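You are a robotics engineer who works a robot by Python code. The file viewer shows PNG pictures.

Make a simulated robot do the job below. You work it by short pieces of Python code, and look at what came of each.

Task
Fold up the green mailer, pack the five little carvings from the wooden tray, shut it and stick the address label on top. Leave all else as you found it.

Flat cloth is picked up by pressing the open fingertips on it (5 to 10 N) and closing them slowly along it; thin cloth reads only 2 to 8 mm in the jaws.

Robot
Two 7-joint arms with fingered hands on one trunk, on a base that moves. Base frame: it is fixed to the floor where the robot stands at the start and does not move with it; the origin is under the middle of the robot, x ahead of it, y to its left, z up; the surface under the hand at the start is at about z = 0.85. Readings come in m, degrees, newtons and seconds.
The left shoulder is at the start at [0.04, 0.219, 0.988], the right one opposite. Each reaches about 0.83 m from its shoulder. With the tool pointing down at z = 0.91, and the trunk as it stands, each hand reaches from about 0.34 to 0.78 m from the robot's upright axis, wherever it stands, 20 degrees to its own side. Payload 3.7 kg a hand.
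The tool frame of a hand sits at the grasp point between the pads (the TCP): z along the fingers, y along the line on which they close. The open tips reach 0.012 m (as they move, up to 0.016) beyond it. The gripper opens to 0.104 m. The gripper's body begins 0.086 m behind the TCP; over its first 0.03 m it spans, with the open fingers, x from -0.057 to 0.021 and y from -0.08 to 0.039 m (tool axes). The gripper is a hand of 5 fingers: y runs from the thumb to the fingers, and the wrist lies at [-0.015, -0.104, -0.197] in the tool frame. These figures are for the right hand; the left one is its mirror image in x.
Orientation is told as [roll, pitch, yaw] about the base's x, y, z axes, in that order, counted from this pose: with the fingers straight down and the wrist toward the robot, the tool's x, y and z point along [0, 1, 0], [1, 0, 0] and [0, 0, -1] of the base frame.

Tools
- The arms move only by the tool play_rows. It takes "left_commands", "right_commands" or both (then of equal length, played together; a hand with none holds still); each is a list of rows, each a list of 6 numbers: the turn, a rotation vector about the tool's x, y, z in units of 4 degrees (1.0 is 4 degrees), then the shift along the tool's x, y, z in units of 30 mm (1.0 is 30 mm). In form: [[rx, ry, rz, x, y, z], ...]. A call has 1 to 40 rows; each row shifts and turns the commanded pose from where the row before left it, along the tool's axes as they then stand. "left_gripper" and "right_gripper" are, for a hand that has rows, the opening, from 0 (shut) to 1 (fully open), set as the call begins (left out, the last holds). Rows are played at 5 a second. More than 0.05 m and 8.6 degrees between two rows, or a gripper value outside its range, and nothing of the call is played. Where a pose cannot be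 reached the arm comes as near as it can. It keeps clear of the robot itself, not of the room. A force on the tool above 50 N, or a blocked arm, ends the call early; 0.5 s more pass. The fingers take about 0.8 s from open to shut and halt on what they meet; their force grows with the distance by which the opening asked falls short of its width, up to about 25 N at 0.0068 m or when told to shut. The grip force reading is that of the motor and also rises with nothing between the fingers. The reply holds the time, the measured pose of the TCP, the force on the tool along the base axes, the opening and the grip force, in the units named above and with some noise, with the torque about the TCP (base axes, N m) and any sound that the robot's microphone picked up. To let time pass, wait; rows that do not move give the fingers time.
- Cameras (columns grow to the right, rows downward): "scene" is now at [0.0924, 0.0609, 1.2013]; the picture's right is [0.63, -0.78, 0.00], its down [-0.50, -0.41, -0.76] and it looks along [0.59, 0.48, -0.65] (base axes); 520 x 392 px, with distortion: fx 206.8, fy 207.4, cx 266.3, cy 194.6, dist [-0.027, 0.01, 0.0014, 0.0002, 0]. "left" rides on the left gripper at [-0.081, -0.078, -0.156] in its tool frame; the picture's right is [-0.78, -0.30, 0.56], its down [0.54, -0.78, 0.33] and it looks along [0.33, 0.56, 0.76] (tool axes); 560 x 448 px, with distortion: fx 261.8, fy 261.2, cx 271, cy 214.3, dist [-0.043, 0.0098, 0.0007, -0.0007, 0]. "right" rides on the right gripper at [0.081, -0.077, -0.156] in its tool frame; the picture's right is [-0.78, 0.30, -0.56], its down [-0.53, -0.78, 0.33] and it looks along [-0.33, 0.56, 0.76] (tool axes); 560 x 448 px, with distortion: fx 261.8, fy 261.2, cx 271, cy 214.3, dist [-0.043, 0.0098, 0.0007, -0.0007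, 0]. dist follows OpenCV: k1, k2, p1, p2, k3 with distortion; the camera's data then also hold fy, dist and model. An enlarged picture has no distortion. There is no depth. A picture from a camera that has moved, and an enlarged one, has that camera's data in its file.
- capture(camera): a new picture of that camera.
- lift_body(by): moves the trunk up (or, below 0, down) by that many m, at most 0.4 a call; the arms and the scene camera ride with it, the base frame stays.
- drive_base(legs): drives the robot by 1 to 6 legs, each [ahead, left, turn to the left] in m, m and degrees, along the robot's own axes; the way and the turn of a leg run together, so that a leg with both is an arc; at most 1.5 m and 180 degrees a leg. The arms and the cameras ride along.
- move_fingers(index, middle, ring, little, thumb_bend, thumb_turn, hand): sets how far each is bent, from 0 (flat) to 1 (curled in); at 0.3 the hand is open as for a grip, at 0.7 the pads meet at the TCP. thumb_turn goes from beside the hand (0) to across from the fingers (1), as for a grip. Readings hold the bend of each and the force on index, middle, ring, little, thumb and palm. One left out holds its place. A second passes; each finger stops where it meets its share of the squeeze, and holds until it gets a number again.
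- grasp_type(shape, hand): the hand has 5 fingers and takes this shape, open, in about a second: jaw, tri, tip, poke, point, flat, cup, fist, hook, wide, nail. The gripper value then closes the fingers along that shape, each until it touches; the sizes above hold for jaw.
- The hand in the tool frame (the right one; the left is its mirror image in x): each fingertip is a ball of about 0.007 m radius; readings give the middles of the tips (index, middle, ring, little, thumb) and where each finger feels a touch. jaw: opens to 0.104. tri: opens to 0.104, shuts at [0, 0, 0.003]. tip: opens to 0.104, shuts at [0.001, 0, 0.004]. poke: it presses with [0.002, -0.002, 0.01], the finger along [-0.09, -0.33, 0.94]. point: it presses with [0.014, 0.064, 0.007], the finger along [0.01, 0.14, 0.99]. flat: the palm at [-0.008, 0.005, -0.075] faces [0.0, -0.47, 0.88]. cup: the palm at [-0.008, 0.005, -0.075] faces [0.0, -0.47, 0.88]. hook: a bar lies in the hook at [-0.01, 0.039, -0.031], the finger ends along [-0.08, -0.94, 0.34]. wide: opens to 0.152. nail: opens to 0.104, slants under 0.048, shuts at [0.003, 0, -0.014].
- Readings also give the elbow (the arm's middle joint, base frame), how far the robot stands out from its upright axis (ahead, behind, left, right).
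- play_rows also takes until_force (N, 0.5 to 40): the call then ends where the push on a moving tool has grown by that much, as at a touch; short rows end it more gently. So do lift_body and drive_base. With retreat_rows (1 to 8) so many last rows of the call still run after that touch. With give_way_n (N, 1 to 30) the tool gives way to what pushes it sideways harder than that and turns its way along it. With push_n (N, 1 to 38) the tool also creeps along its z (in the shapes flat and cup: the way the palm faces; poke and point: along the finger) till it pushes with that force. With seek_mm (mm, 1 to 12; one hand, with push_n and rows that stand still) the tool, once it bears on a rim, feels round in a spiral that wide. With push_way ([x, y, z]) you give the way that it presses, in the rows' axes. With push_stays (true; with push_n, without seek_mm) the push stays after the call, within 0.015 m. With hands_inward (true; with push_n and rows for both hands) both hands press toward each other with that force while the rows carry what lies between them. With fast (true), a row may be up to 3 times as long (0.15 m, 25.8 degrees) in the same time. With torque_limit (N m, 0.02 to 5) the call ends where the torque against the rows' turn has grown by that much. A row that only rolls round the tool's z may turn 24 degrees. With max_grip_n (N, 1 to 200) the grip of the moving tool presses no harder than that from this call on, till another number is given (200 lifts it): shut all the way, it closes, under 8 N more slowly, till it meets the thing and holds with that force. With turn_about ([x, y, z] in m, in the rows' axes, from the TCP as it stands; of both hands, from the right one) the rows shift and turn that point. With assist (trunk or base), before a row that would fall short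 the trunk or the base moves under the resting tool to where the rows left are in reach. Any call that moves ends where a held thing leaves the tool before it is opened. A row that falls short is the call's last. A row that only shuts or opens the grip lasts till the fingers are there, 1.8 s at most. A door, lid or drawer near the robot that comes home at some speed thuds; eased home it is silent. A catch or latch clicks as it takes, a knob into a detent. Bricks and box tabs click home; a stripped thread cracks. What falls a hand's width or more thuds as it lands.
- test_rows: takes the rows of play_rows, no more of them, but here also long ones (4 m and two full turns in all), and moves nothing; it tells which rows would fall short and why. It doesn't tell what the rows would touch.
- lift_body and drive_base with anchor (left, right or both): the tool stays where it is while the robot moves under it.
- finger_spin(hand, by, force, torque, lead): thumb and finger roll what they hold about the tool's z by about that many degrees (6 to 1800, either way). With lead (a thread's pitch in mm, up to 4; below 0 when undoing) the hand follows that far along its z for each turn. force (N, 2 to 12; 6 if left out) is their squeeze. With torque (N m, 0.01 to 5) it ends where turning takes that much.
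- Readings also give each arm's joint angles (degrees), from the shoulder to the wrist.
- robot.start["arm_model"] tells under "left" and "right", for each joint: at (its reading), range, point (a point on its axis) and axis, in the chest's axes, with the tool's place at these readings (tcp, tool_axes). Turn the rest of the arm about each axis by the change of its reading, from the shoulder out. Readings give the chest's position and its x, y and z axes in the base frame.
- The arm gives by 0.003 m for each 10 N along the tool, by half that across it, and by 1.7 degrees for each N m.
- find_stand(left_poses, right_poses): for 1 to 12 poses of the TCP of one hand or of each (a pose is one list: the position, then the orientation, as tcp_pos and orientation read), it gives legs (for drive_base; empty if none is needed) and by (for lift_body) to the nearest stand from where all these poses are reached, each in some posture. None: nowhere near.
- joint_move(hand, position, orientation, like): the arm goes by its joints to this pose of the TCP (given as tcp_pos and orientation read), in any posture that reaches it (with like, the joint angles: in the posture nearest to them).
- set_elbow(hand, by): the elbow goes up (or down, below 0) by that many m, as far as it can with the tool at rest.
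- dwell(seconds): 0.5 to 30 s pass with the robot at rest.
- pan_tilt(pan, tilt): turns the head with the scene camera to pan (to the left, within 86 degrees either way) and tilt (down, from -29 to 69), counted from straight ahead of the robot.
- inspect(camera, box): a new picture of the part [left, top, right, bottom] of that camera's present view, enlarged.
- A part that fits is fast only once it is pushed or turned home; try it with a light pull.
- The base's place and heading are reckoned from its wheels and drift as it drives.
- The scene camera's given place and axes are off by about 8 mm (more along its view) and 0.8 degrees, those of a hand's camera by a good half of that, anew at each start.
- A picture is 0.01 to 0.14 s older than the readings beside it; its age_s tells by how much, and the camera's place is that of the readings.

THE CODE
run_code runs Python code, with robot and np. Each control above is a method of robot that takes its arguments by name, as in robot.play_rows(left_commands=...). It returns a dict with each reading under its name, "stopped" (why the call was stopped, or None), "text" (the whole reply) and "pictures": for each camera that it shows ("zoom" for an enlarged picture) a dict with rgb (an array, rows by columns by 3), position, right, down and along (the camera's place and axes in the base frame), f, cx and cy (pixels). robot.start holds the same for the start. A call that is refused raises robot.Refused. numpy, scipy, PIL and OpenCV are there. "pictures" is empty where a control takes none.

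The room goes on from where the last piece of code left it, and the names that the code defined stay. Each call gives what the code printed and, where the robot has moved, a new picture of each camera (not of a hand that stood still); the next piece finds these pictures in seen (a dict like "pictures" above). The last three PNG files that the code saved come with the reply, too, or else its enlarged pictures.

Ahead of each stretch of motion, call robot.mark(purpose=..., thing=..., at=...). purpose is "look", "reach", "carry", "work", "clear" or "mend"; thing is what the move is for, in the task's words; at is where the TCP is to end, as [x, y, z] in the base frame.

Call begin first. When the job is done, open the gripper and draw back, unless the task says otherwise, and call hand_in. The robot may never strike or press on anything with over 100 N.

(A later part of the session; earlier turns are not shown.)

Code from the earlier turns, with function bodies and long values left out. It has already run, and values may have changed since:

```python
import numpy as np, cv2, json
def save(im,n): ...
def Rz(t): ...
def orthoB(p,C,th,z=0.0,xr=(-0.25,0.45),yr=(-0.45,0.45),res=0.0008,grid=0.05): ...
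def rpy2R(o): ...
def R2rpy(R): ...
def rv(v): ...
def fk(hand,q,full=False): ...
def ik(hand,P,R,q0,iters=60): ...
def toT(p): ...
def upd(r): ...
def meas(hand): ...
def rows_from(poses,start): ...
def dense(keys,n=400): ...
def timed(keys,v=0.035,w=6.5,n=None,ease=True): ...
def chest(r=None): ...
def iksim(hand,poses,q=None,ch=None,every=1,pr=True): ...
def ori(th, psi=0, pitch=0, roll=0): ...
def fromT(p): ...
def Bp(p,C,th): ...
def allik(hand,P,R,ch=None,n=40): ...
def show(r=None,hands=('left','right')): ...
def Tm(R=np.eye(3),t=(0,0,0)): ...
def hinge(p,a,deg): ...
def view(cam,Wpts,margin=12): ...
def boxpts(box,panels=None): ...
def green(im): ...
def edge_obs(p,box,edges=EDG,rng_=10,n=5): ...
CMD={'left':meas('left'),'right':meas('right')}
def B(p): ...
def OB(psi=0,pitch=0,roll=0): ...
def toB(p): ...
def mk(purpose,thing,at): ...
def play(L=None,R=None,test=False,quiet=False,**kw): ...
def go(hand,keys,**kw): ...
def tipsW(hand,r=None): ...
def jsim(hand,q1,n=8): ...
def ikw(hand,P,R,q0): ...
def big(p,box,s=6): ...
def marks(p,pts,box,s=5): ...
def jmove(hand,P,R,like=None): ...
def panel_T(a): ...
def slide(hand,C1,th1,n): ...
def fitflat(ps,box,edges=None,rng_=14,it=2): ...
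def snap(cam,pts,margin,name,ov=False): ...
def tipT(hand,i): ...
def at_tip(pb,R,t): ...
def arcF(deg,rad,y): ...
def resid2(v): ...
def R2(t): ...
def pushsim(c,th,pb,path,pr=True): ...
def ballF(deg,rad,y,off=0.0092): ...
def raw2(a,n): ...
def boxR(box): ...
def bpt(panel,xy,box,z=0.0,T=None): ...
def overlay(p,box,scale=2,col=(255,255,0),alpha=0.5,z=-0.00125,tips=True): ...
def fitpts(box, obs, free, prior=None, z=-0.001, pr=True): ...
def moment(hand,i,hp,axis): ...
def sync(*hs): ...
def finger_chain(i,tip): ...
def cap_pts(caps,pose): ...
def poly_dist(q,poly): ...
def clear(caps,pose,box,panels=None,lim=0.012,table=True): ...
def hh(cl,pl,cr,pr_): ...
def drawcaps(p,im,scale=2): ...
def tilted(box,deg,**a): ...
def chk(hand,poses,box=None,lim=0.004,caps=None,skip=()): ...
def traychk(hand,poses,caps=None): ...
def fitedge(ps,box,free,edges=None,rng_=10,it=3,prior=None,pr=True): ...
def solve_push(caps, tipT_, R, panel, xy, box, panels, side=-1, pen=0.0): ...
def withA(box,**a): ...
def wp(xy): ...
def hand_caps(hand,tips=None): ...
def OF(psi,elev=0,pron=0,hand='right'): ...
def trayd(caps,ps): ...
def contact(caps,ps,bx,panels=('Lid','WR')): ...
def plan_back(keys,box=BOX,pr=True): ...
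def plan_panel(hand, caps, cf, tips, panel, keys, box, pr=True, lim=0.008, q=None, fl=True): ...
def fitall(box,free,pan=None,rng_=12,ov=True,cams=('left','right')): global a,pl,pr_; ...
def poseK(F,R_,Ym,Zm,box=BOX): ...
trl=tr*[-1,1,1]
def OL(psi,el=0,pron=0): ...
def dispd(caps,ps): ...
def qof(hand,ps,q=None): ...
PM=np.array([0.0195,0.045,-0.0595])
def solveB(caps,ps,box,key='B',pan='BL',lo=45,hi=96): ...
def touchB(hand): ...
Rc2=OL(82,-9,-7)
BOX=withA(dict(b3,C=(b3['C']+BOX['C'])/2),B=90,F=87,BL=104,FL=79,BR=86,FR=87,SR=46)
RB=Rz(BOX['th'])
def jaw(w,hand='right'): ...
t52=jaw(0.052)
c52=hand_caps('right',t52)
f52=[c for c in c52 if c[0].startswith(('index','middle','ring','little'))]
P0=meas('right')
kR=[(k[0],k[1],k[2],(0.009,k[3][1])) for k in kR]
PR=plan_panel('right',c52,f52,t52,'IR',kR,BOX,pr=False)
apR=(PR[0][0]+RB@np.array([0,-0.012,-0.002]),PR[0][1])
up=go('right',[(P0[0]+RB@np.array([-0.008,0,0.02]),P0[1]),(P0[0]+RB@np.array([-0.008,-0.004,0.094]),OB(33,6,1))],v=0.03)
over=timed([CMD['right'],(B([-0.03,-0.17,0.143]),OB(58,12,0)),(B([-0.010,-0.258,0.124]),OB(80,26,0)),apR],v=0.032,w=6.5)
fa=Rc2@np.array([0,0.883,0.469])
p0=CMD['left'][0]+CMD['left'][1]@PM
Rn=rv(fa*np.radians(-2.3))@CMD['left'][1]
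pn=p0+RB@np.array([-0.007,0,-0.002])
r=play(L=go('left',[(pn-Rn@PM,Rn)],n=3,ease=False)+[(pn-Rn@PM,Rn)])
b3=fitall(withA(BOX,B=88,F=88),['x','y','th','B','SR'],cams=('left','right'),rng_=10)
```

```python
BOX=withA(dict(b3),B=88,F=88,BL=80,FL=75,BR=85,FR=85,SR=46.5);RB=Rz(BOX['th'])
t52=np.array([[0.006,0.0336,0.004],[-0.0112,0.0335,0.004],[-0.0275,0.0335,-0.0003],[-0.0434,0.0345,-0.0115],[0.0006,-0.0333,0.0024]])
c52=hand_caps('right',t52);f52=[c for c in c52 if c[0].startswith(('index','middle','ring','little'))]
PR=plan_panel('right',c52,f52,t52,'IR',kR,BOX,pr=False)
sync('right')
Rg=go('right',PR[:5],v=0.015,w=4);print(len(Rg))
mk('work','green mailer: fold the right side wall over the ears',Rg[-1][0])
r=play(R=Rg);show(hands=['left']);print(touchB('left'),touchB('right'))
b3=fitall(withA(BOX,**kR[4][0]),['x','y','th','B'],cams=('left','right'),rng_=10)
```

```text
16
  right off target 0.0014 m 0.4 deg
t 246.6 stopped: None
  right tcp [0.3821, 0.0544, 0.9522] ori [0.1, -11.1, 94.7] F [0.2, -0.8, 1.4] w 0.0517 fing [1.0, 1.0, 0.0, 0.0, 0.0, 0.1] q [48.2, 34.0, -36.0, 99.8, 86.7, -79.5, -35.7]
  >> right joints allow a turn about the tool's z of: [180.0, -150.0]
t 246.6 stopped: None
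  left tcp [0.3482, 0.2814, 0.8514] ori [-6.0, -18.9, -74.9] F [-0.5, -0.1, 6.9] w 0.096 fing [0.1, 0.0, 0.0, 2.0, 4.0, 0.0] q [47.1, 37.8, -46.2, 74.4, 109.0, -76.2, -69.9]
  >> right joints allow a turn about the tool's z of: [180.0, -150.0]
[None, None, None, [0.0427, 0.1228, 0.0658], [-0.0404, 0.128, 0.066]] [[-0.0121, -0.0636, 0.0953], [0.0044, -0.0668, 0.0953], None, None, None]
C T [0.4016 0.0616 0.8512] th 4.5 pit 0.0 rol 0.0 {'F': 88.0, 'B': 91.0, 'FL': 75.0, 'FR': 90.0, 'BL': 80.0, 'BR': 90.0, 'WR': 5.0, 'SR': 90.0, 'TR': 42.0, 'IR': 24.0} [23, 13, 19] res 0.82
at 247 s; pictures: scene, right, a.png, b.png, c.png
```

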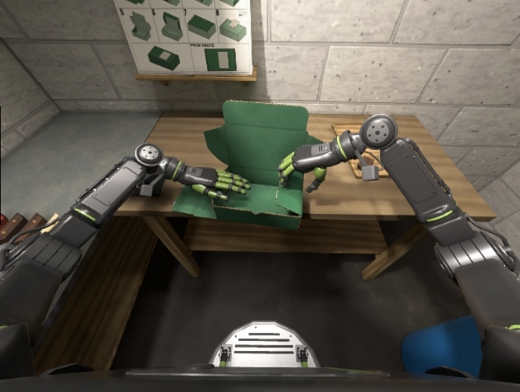

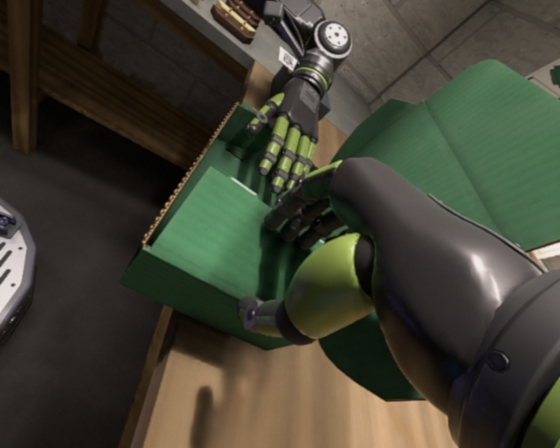

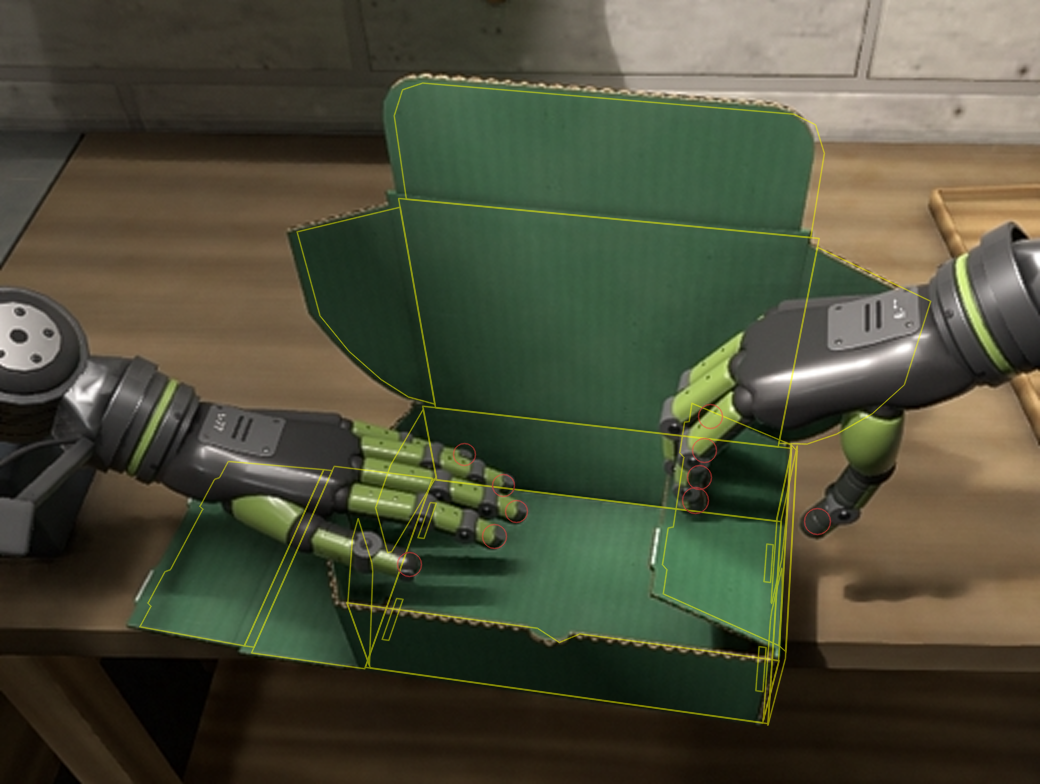

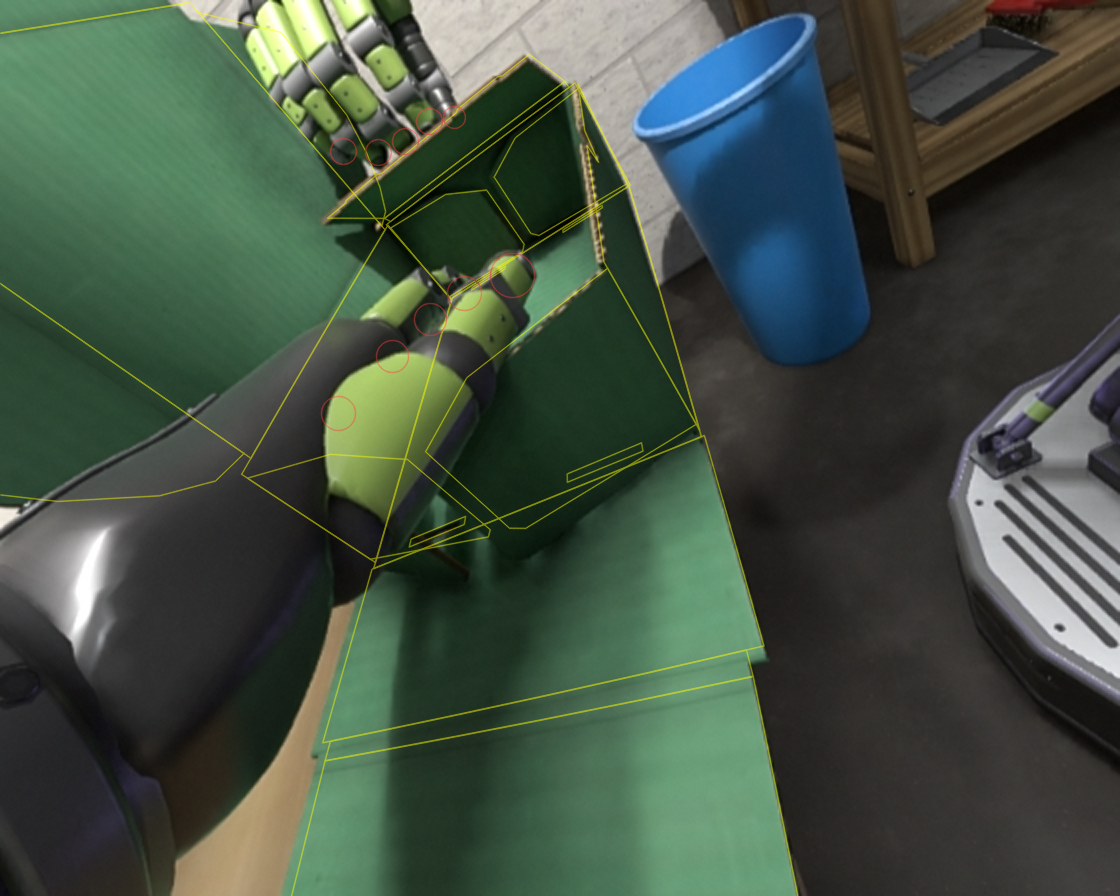

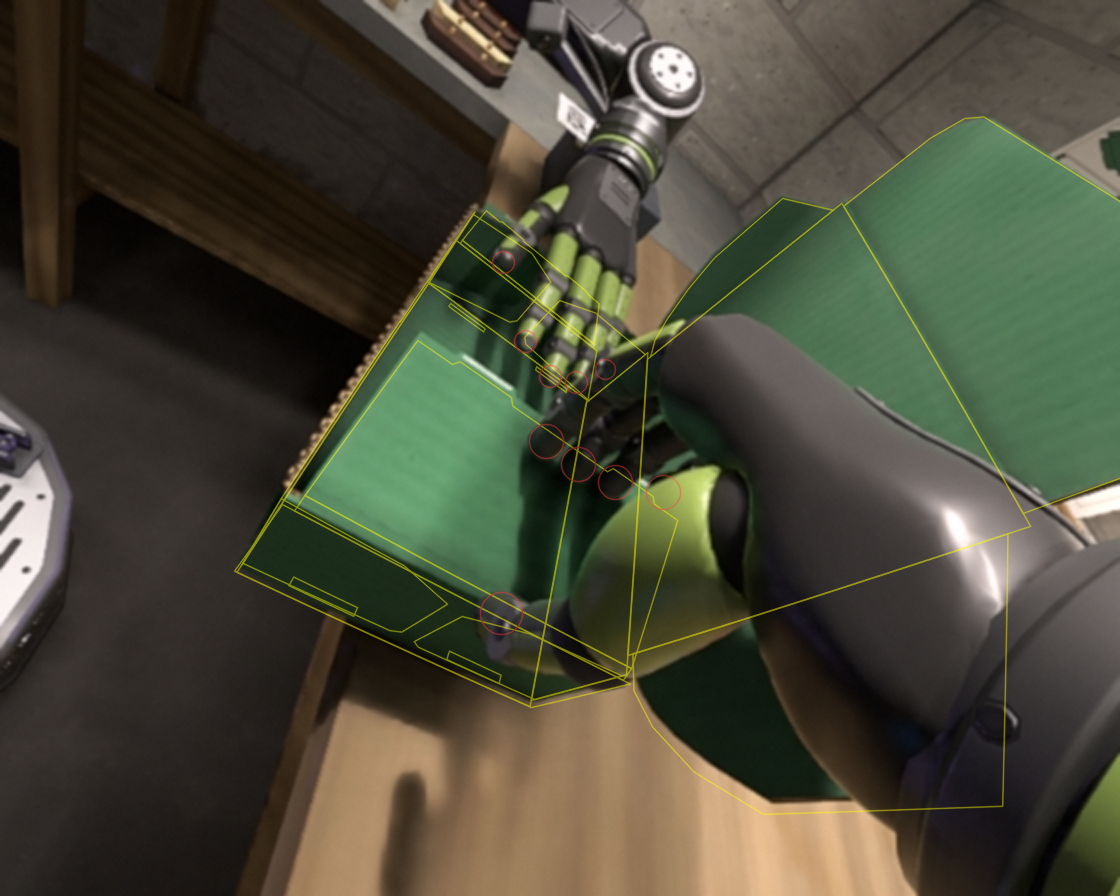

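```python
Rv=OB(90,0,0)
x0=toB(PR[6][0])[0];print(np.round(toB(PR[6][0]),4))
r=play(R=go('right',PR[5:],v=0.014,w=4));show(hands=['left']);print(touchB('right'))
r=play(R=go('right',[(B([x0,-0.1025,0.037]),Rv)],n=3,ease=False),right_gripper=0.038/0.152);print(touchB('right'))
b3=fitall(withA(BOX,SR=90,TR=105,IR=38,FR=90,BR=90,BL=68,FL=68),['B'],cams=('left',),rng_=10)
```

```text
[-0.0022 -0.096   0.0576]
  right off target 0.0019 m 0.4 deg
t 248.8 stopped: None
  right tcp [0.3816, 0.0607, 0.9105] ori [0.0, -0.3, 94.6] F [-0.7, 0.2, 2.2] w 0.0525 fing [0.1, 2.2, 0.0, 0.1, 0.0, 0.0] q [50.9, 31.1, -43.7, 97.6, 78.3, -82.6, -32.6]
  >> right joints allow a turn about the tool's z of: [100.0, -150.0]
t 248.8 stopped: None
  left tcp [0.3485, 0.2811, 0.8503] ori [-6.0, -18.9, -74.8] F [0.3, -0.3, 5.5] w 0.096 fing [0.1, 0.0, 0.0, 0.1, 5.1, 0.0] q [47.0, 37.8, -46.2, 74.5, 109.0, -76.1, -69.9]
  >> right joints allow a turn about the tool's z of: [100.0, -150.0]
[None, [0.0095, -0.0633, 0.0478], None, None, None]
  right off target 0.0022 m 0.2 deg
t 249.9 stopped: None
  right tcp [0.3818, 0.0542, 0.8902] ori [0.1, -0.1, 94.6] F [-0.1, -0.2, 2.3] w 0.0384 fing [2.4, 0.2, 0.3, 0.0, 2.2, 0.1] q [48.4, 32.1, -43.9, 97.4, 77.6, -80.8, -34.7]
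  >> right joints allow a turn about the tool's z of: [100.0, -150.0]
[[-0.009, -0.0807, 0.0319], None, [0.0255, -0.0824, 0.036], None, [-0.0026, -0.1205, 0.0363]]
C T [0.4016 0.0666 0.8512] th 4.4 pit 0.0 rol 0.0 {'F': 88.0, 'B': 89.3, 'FL': 68.0, 'FR': 90.0, 'BL': 68.0, 'BR': 90.0, 'WR': 5.0, 'SR': 90.0, 'TR': 105.0, 'IR': 38.0} [18, 16] res 0.93
at 251 s; pictures: scene, right, a.png, b.png, c.png
```

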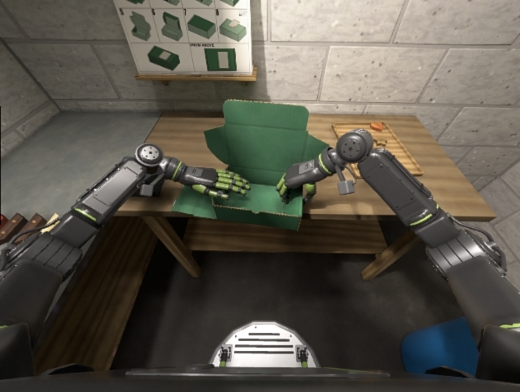

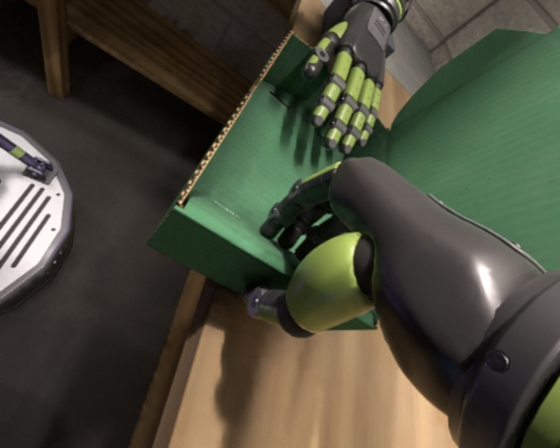

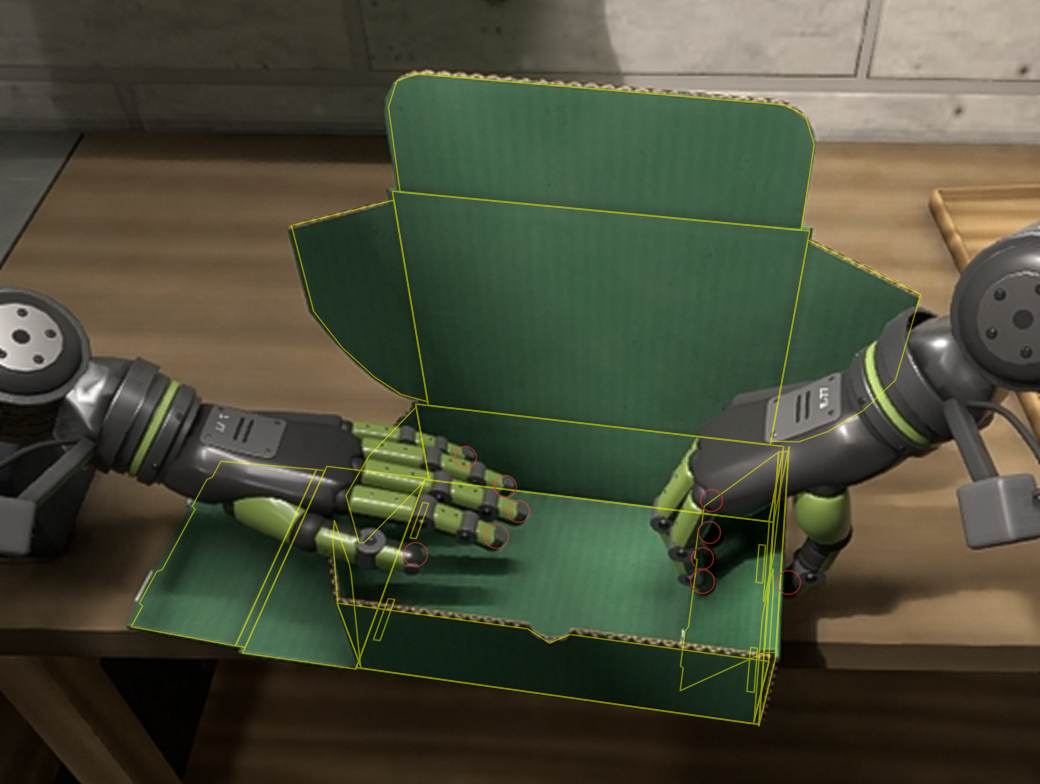

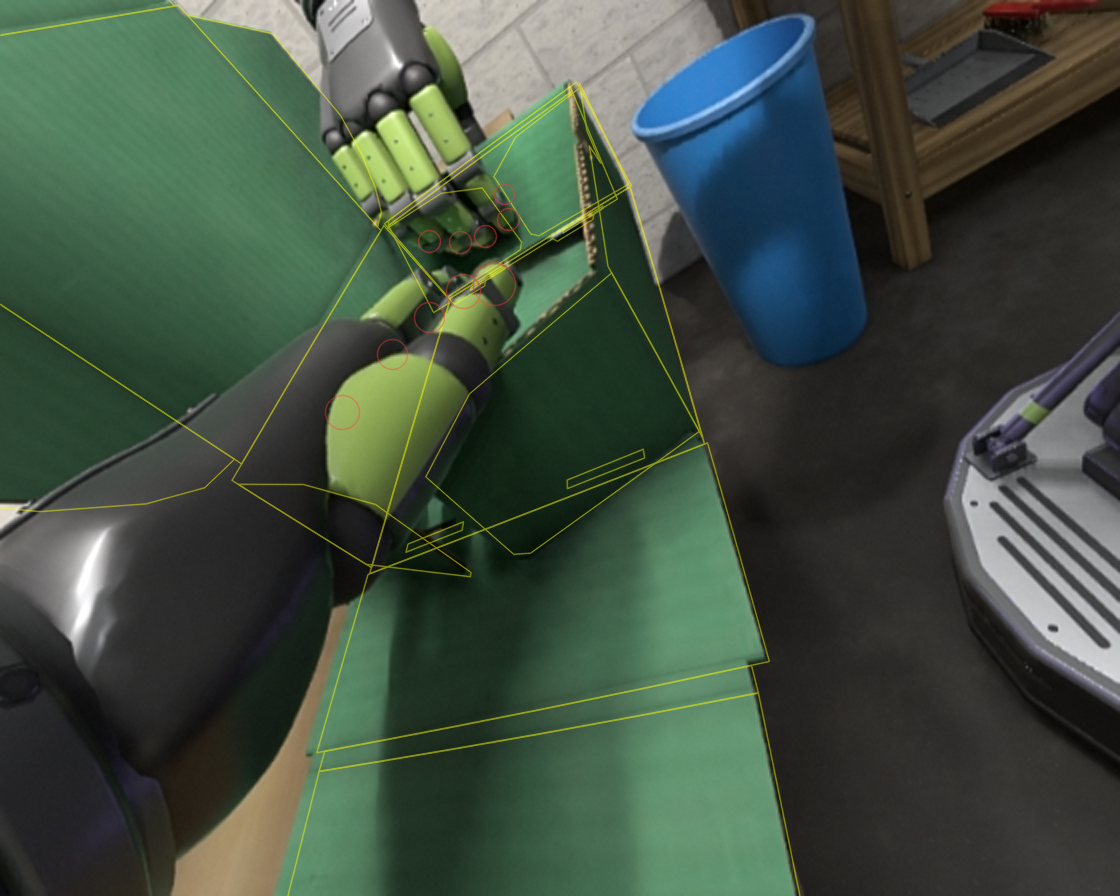

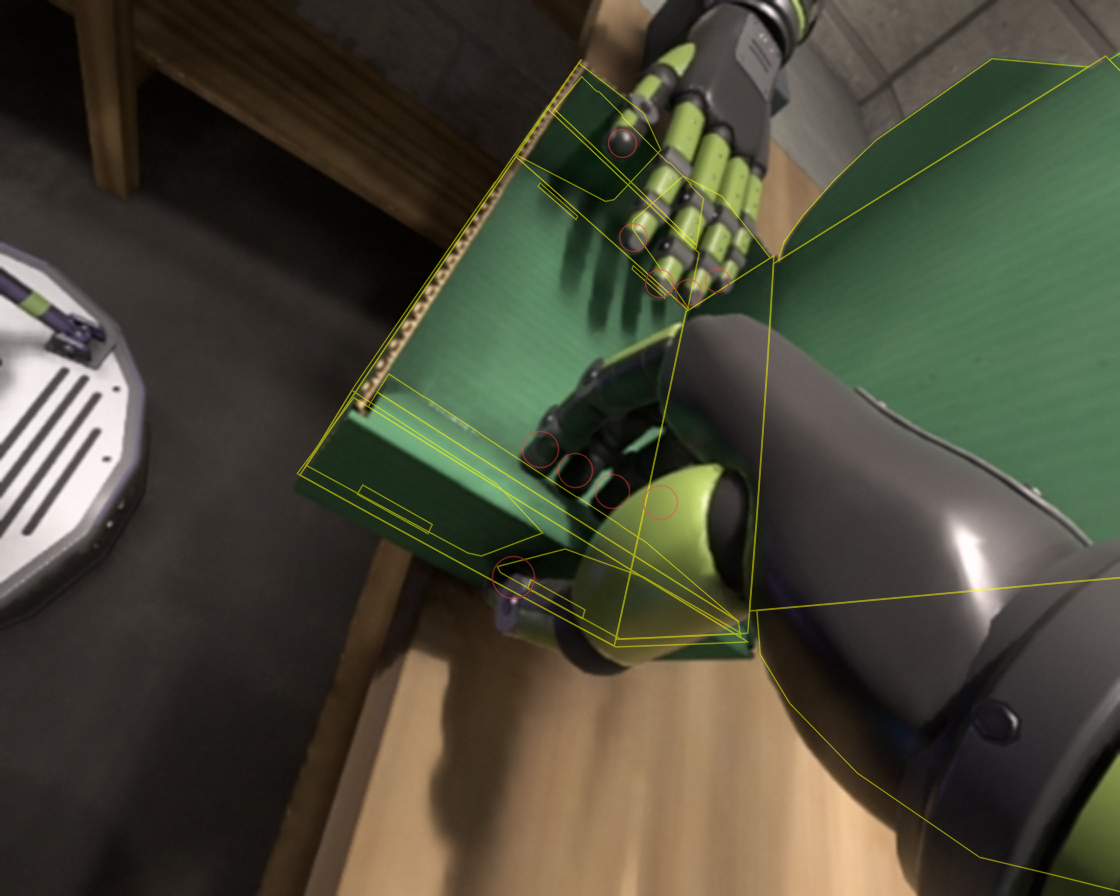

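```python
import inspect as _ins
bx=withA(BOX,**{}) if False else BOX
a=view('scene',boxpts(BOX,None),12)
save(cv2.resize(a['rgb'],None,fx=1.6,fy=1.6,interpolation=cv2.INTER_CUBIC),'a.png')
save(robot.capture(camera='left')['pictures']['left']['rgb'],'b.png')
save(robot.capture(camera='right')['pictures']['right']['rgb'],'c.png')
print(x0,toB(CMD['right'][0]),toB(meas('right')[0]))
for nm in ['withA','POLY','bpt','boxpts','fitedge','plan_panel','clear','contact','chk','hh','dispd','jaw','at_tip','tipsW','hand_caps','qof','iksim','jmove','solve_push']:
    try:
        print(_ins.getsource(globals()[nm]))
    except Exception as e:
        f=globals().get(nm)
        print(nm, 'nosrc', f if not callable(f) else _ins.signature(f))
```

```text
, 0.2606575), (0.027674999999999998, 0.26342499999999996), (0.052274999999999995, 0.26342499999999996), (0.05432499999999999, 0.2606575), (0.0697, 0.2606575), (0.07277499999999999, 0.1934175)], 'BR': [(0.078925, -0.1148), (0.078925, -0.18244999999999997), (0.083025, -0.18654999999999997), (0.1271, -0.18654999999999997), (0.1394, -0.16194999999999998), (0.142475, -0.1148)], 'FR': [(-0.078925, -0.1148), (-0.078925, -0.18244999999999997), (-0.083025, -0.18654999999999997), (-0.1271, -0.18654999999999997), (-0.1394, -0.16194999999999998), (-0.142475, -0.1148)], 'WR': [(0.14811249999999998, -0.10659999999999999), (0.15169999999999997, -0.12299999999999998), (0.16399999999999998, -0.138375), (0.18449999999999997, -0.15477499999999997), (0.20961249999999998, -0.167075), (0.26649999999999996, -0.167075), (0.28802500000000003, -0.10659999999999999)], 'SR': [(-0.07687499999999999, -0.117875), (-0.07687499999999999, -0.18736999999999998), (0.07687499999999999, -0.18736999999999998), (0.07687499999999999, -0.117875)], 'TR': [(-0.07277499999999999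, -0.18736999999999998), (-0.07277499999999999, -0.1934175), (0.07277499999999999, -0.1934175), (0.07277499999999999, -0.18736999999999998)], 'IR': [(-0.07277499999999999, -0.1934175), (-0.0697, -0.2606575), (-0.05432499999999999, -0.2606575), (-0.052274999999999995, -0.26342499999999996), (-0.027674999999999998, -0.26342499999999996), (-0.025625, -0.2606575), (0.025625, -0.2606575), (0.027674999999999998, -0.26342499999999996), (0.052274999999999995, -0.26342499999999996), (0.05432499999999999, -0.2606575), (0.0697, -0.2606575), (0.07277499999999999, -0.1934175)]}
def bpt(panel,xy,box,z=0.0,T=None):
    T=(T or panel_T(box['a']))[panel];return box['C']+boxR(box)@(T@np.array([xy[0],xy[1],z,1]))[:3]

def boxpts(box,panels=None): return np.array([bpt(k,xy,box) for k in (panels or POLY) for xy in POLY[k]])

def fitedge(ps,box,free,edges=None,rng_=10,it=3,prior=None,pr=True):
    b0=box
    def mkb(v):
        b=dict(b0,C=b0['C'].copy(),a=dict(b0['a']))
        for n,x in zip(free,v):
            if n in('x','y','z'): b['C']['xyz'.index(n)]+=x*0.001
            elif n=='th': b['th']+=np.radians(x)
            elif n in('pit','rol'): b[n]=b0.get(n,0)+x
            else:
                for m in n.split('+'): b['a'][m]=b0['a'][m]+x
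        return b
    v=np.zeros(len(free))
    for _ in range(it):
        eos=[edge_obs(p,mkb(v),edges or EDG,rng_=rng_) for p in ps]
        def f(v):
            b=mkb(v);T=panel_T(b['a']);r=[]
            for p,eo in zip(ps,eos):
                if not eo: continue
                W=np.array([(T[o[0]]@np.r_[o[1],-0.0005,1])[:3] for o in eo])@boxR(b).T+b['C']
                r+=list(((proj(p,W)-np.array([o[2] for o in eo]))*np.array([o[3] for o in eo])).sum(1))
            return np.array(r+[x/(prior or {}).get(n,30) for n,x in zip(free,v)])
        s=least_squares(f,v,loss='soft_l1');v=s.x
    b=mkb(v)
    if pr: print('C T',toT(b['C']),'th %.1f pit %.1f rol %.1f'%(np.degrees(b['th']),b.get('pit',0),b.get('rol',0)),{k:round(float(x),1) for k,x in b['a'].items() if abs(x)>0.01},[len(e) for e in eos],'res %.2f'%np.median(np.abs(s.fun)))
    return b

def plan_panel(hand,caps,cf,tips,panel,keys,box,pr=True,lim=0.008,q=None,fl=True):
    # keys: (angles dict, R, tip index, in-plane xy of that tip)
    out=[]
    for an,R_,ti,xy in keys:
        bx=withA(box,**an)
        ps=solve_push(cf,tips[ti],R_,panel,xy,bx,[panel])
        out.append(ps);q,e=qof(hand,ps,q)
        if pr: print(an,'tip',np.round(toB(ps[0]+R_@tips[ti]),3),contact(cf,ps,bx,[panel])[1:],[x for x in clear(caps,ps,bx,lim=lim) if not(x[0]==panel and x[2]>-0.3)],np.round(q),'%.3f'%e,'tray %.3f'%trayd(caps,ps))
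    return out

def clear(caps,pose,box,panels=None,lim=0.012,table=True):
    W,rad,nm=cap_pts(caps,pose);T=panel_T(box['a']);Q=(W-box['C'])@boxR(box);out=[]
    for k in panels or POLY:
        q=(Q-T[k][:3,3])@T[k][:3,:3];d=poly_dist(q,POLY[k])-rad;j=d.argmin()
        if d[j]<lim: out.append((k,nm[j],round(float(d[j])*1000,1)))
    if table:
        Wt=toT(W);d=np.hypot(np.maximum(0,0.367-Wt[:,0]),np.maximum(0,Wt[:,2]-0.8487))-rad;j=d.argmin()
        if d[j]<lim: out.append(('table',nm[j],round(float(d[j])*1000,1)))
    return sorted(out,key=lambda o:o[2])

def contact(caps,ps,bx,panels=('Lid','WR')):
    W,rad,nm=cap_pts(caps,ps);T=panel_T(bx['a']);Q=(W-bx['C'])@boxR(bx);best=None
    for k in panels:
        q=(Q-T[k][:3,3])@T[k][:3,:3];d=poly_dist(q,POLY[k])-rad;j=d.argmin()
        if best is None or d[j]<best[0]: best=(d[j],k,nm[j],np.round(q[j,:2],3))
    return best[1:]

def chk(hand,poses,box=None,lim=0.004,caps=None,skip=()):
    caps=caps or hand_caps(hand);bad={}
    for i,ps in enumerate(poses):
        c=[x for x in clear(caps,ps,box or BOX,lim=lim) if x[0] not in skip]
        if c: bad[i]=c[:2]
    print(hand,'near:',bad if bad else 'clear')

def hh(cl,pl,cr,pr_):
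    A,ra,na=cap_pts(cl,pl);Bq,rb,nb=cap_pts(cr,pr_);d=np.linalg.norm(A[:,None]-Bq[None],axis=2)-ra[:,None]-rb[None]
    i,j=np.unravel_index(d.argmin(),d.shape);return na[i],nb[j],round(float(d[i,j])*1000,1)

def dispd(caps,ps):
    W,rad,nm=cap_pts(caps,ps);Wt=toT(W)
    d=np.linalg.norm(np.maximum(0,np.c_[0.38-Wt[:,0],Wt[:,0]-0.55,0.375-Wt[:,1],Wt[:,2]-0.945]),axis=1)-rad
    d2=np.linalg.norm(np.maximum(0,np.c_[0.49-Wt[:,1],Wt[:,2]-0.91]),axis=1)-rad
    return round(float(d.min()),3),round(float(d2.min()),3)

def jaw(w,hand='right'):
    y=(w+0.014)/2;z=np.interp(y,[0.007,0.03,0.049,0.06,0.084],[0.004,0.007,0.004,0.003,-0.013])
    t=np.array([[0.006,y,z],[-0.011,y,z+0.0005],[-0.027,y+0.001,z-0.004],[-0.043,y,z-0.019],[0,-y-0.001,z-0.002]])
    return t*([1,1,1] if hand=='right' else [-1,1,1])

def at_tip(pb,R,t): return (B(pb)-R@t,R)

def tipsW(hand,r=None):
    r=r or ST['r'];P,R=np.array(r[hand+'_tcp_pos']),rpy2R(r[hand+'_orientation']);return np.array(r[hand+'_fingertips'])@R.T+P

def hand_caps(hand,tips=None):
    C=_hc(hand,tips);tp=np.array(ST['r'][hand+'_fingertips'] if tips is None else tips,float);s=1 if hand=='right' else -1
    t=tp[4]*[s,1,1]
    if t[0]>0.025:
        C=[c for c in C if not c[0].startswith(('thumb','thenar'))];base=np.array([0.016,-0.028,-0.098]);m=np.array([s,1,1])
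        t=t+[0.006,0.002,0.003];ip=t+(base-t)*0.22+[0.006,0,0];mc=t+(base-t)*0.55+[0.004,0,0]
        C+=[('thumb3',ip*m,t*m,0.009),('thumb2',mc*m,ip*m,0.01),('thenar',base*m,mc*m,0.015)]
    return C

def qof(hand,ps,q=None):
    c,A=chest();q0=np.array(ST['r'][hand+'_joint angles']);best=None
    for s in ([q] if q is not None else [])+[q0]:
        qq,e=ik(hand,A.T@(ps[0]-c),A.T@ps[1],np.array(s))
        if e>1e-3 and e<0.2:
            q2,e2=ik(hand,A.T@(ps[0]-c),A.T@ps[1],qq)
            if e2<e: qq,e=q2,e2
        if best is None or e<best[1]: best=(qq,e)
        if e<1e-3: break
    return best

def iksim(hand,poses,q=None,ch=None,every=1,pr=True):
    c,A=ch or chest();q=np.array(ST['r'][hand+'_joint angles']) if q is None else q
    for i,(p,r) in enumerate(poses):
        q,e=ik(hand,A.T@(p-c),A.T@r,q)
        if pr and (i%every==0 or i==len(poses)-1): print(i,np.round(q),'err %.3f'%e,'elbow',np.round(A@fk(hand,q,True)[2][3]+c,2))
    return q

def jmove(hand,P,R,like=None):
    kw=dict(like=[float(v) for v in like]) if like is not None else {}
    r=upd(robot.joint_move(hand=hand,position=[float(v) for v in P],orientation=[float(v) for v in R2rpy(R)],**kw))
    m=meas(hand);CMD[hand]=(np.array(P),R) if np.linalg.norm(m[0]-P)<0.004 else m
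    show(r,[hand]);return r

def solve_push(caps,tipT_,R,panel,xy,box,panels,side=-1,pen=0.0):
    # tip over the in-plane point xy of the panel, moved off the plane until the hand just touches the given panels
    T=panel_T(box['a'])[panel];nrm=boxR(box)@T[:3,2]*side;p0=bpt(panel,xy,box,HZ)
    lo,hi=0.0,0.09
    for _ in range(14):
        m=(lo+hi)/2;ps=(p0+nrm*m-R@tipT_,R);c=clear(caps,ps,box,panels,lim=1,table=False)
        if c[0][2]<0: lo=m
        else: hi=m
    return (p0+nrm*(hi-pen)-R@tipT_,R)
at 251 s; pictures: a.png, b.png, c.png
```

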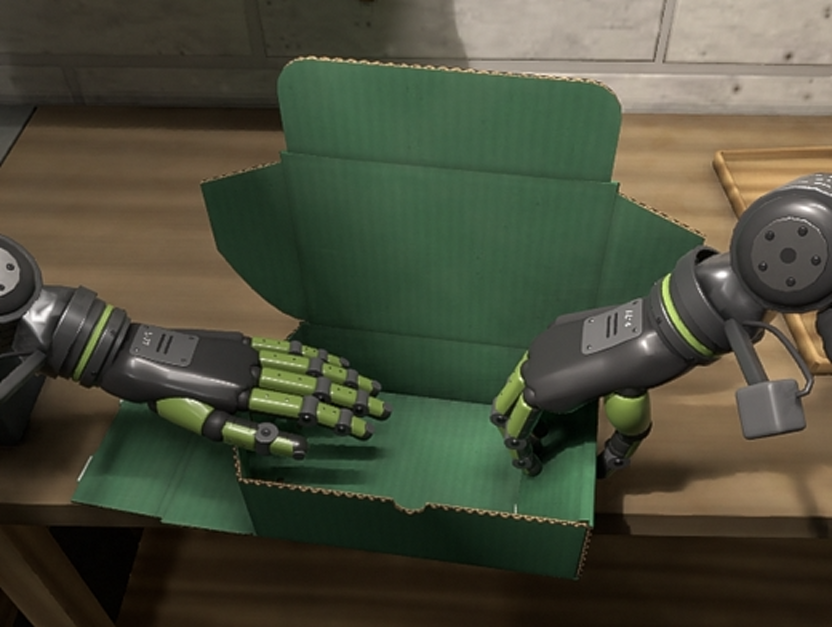

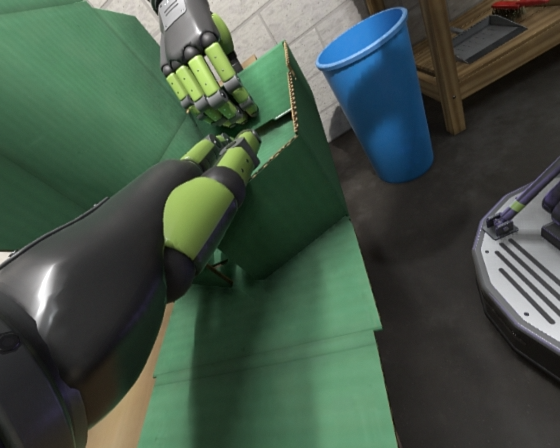

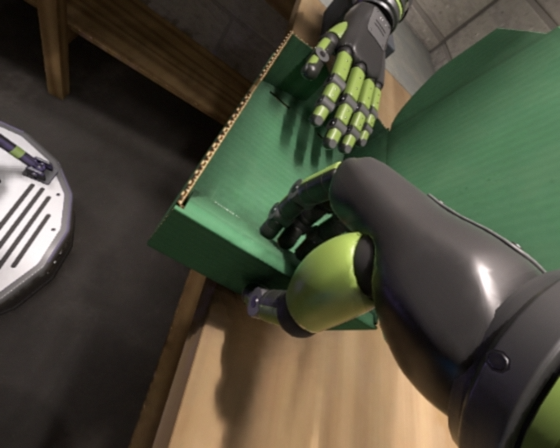

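```python
print(x0,np.round(toB(CMD['right'][0]),4),np.round(toB(meas('right')[0]),4))
mk('work','green mailer: right inner wall',B([x0,-0.1175,0.024]))
r=play(R=go('right',[(B([x0,-0.1105,0.029]),Rv)],n=3,ease=False),right_gripper=0.022/0.152)
print(touchB('right'),np.round(toB(tipsW('right')),4))
a=view('scene',boxpts(BOX,['F','B','SR']),20)
save(cv2.resize(a['rgb'],None,fx=1.6,fy=1.6,interpolation=cv2.INTER_CUBIC),'a.png')
```

```text
-0.002228390833268844 [-0.0022 -0.1025  0.037 ] [-0.0022 -0.1015  0.039 ]
  right off target 0.0047 m 0.2 deg
t 251.6 stopped: None
  right tcp [0.3823, 0.0461, 0.8848] ori [0.0, -0.1, 94.6] F [0.8, -2.1, 9.2] w 0.0277 fing [8.4, 2.1, 0.3, 0.0, 12.5, 0.1] q [47.4, 33.0, -43.6, 97.3, 77.9, -80.2, -35.9]
  >> right joints allow a turn about the tool's z of: [110.0, -150.0]
[[-0.0084, -0.0956, 0.0281], [0.0083, -0.0954, 0.0292], None, None, [-0.0015, -0.1189, 0.0322]] [[-0.0085 -0.0915  0.0299]
 [ 0.0082 -0.0904  0.031 ]
 [ 0.0241 -0.0901  0.0342]
 [ 0.0401 -0.0921  0.0453]
 [-0.0025 -0.125   0.0322]]
at 252 s; pictures: scene, right, a.png
```

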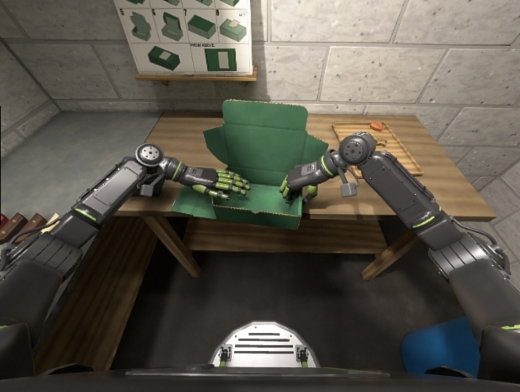

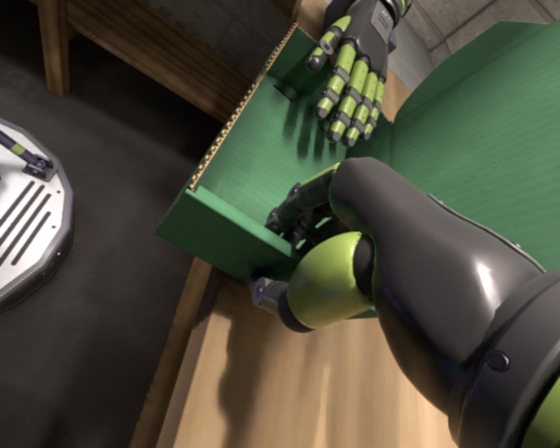

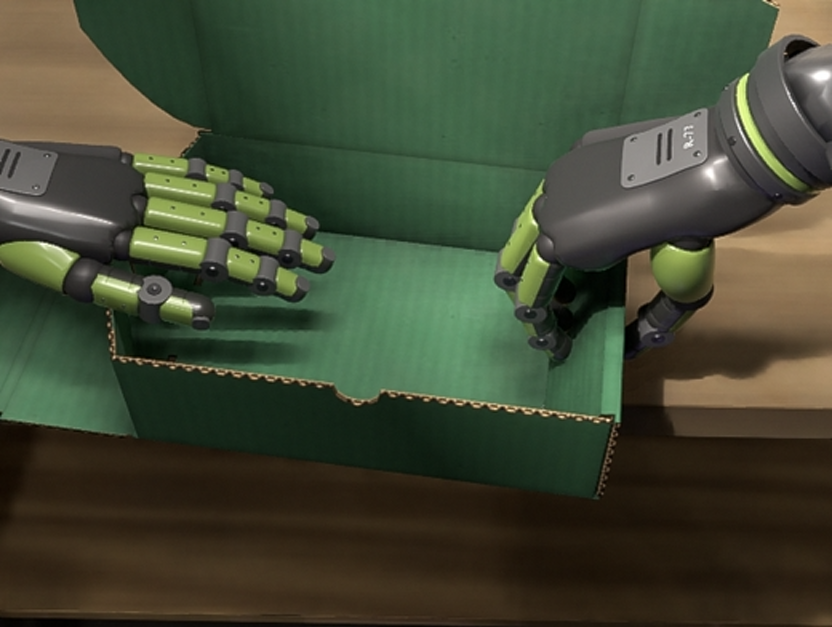

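```python
pts=np.array([B([x,y,z]) for x in(-0.08,0.08) for y in (-0.125,-0.07) for z in (0,0.072)])
snap('scene',pts,4,'a.png')
snap('left',pts,4,'b.png')
snap('right',pts,4,'c.png')
```

```text
at 252 s; pictures: a.png, b.png, c.png
```

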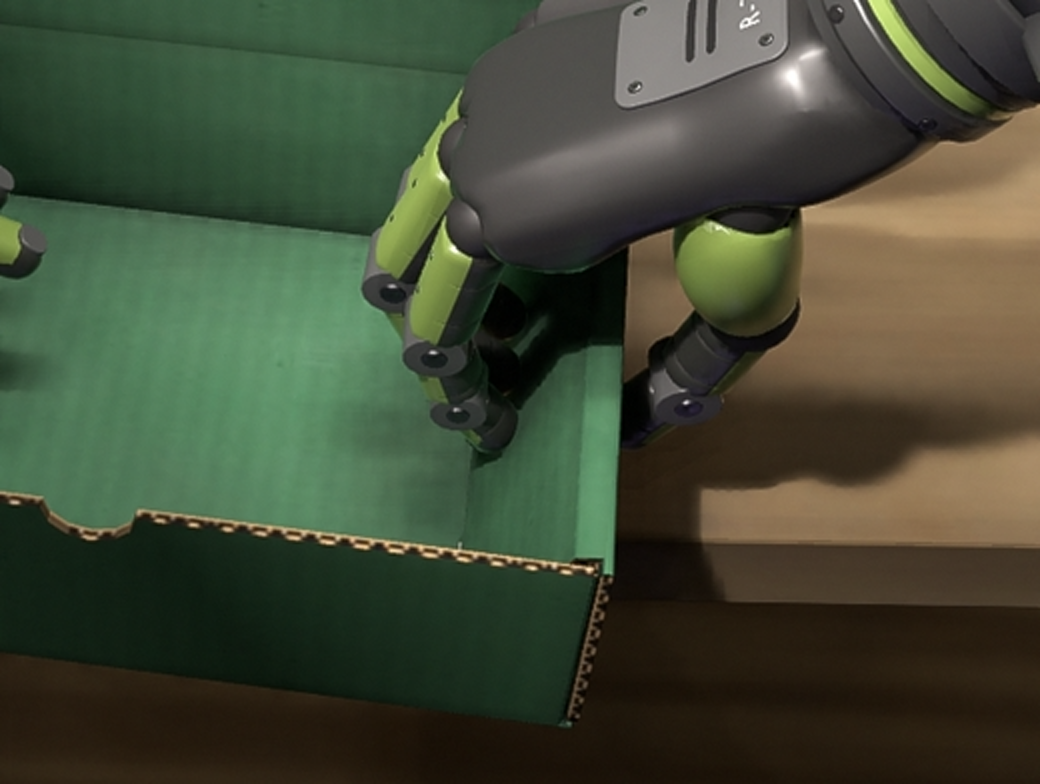

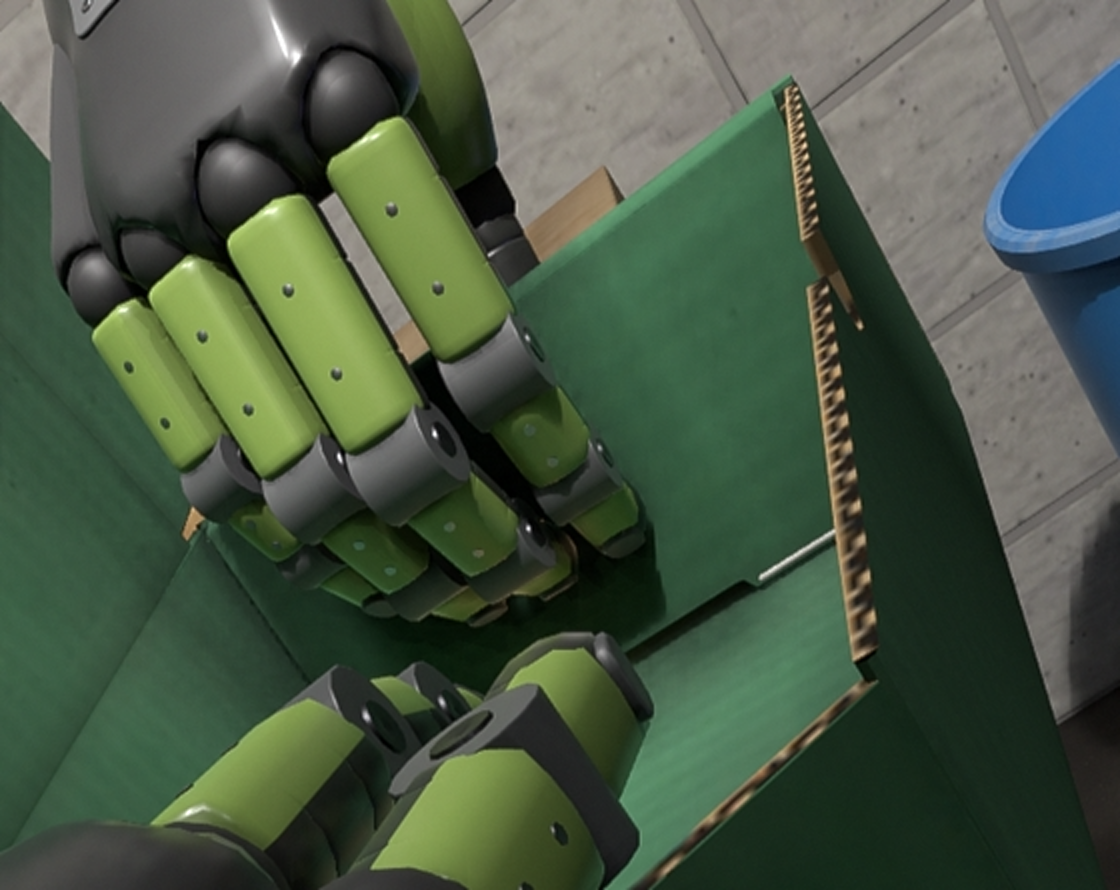

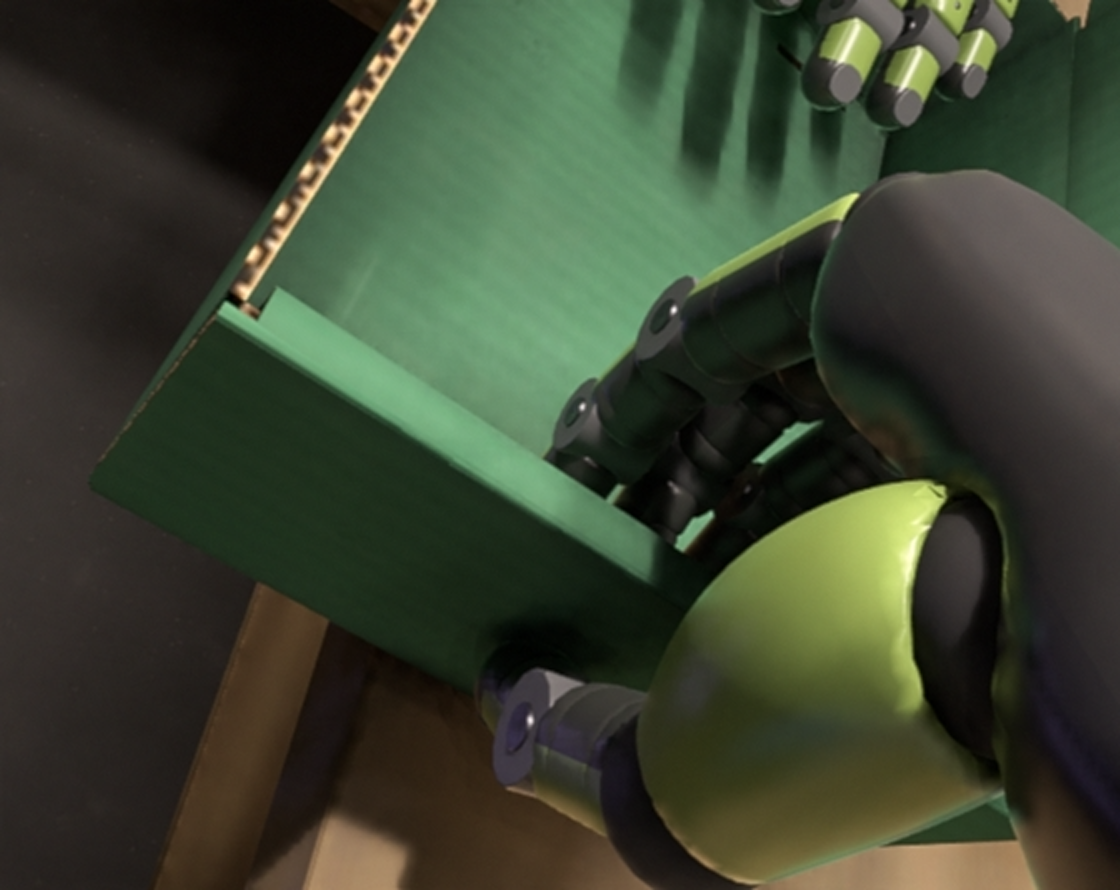

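```python
sync('right');print(np.round(toB(CMD['right'][0]),4))
r=play(R=go('right',[(B([x0,-0.1165,0.031]),Rv)],n=3,ease=False)+[(B([x0,-0.1165,0.031]),Rv)],right_gripper=0.0)
print(touchB('right'),np.round(toB(tipsW('right')),4))
snap('scene',pts,4,'a.png')
snap('left',pts,4,'b.png')
```

```text
[-0.002  -0.1109  0.0293]
  right off target 0.0058 m 0.7 deg
t 252.6 stopped: None
  right tcp [0.3838, 0.0442, 0.8851] ori [-0.1, -0.6, 94.8] F [0.3, 5.7, 7.2] w 0.0223 fing [14.6, 6.5, 2.6, 0.1, 18.3, 0.1] q [47.1, 33.7, -43.2, 97.5, 78.6, -80.1, -36.7]
  >> right joints allow a turn about the tool's z of: [110.0, -150.0]
[[-0.0067, -0.0975, 0.029], [0.01, -0.0972, 0.0294], [0.0271, -0.0986, 0.032], None, [-0.0014, -0.1185, 0.0329]] [[-0.0073 -0.0932  0.0302]
 [ 0.0096 -0.0927  0.0314]
 [ 0.0273 -0.0938  0.0341]
 [ 0.0418 -0.0954  0.047 ]
 [-0.0017 -0.124   0.0329]]
at 253 s; pictures: scene, right, a.png, b.png
```

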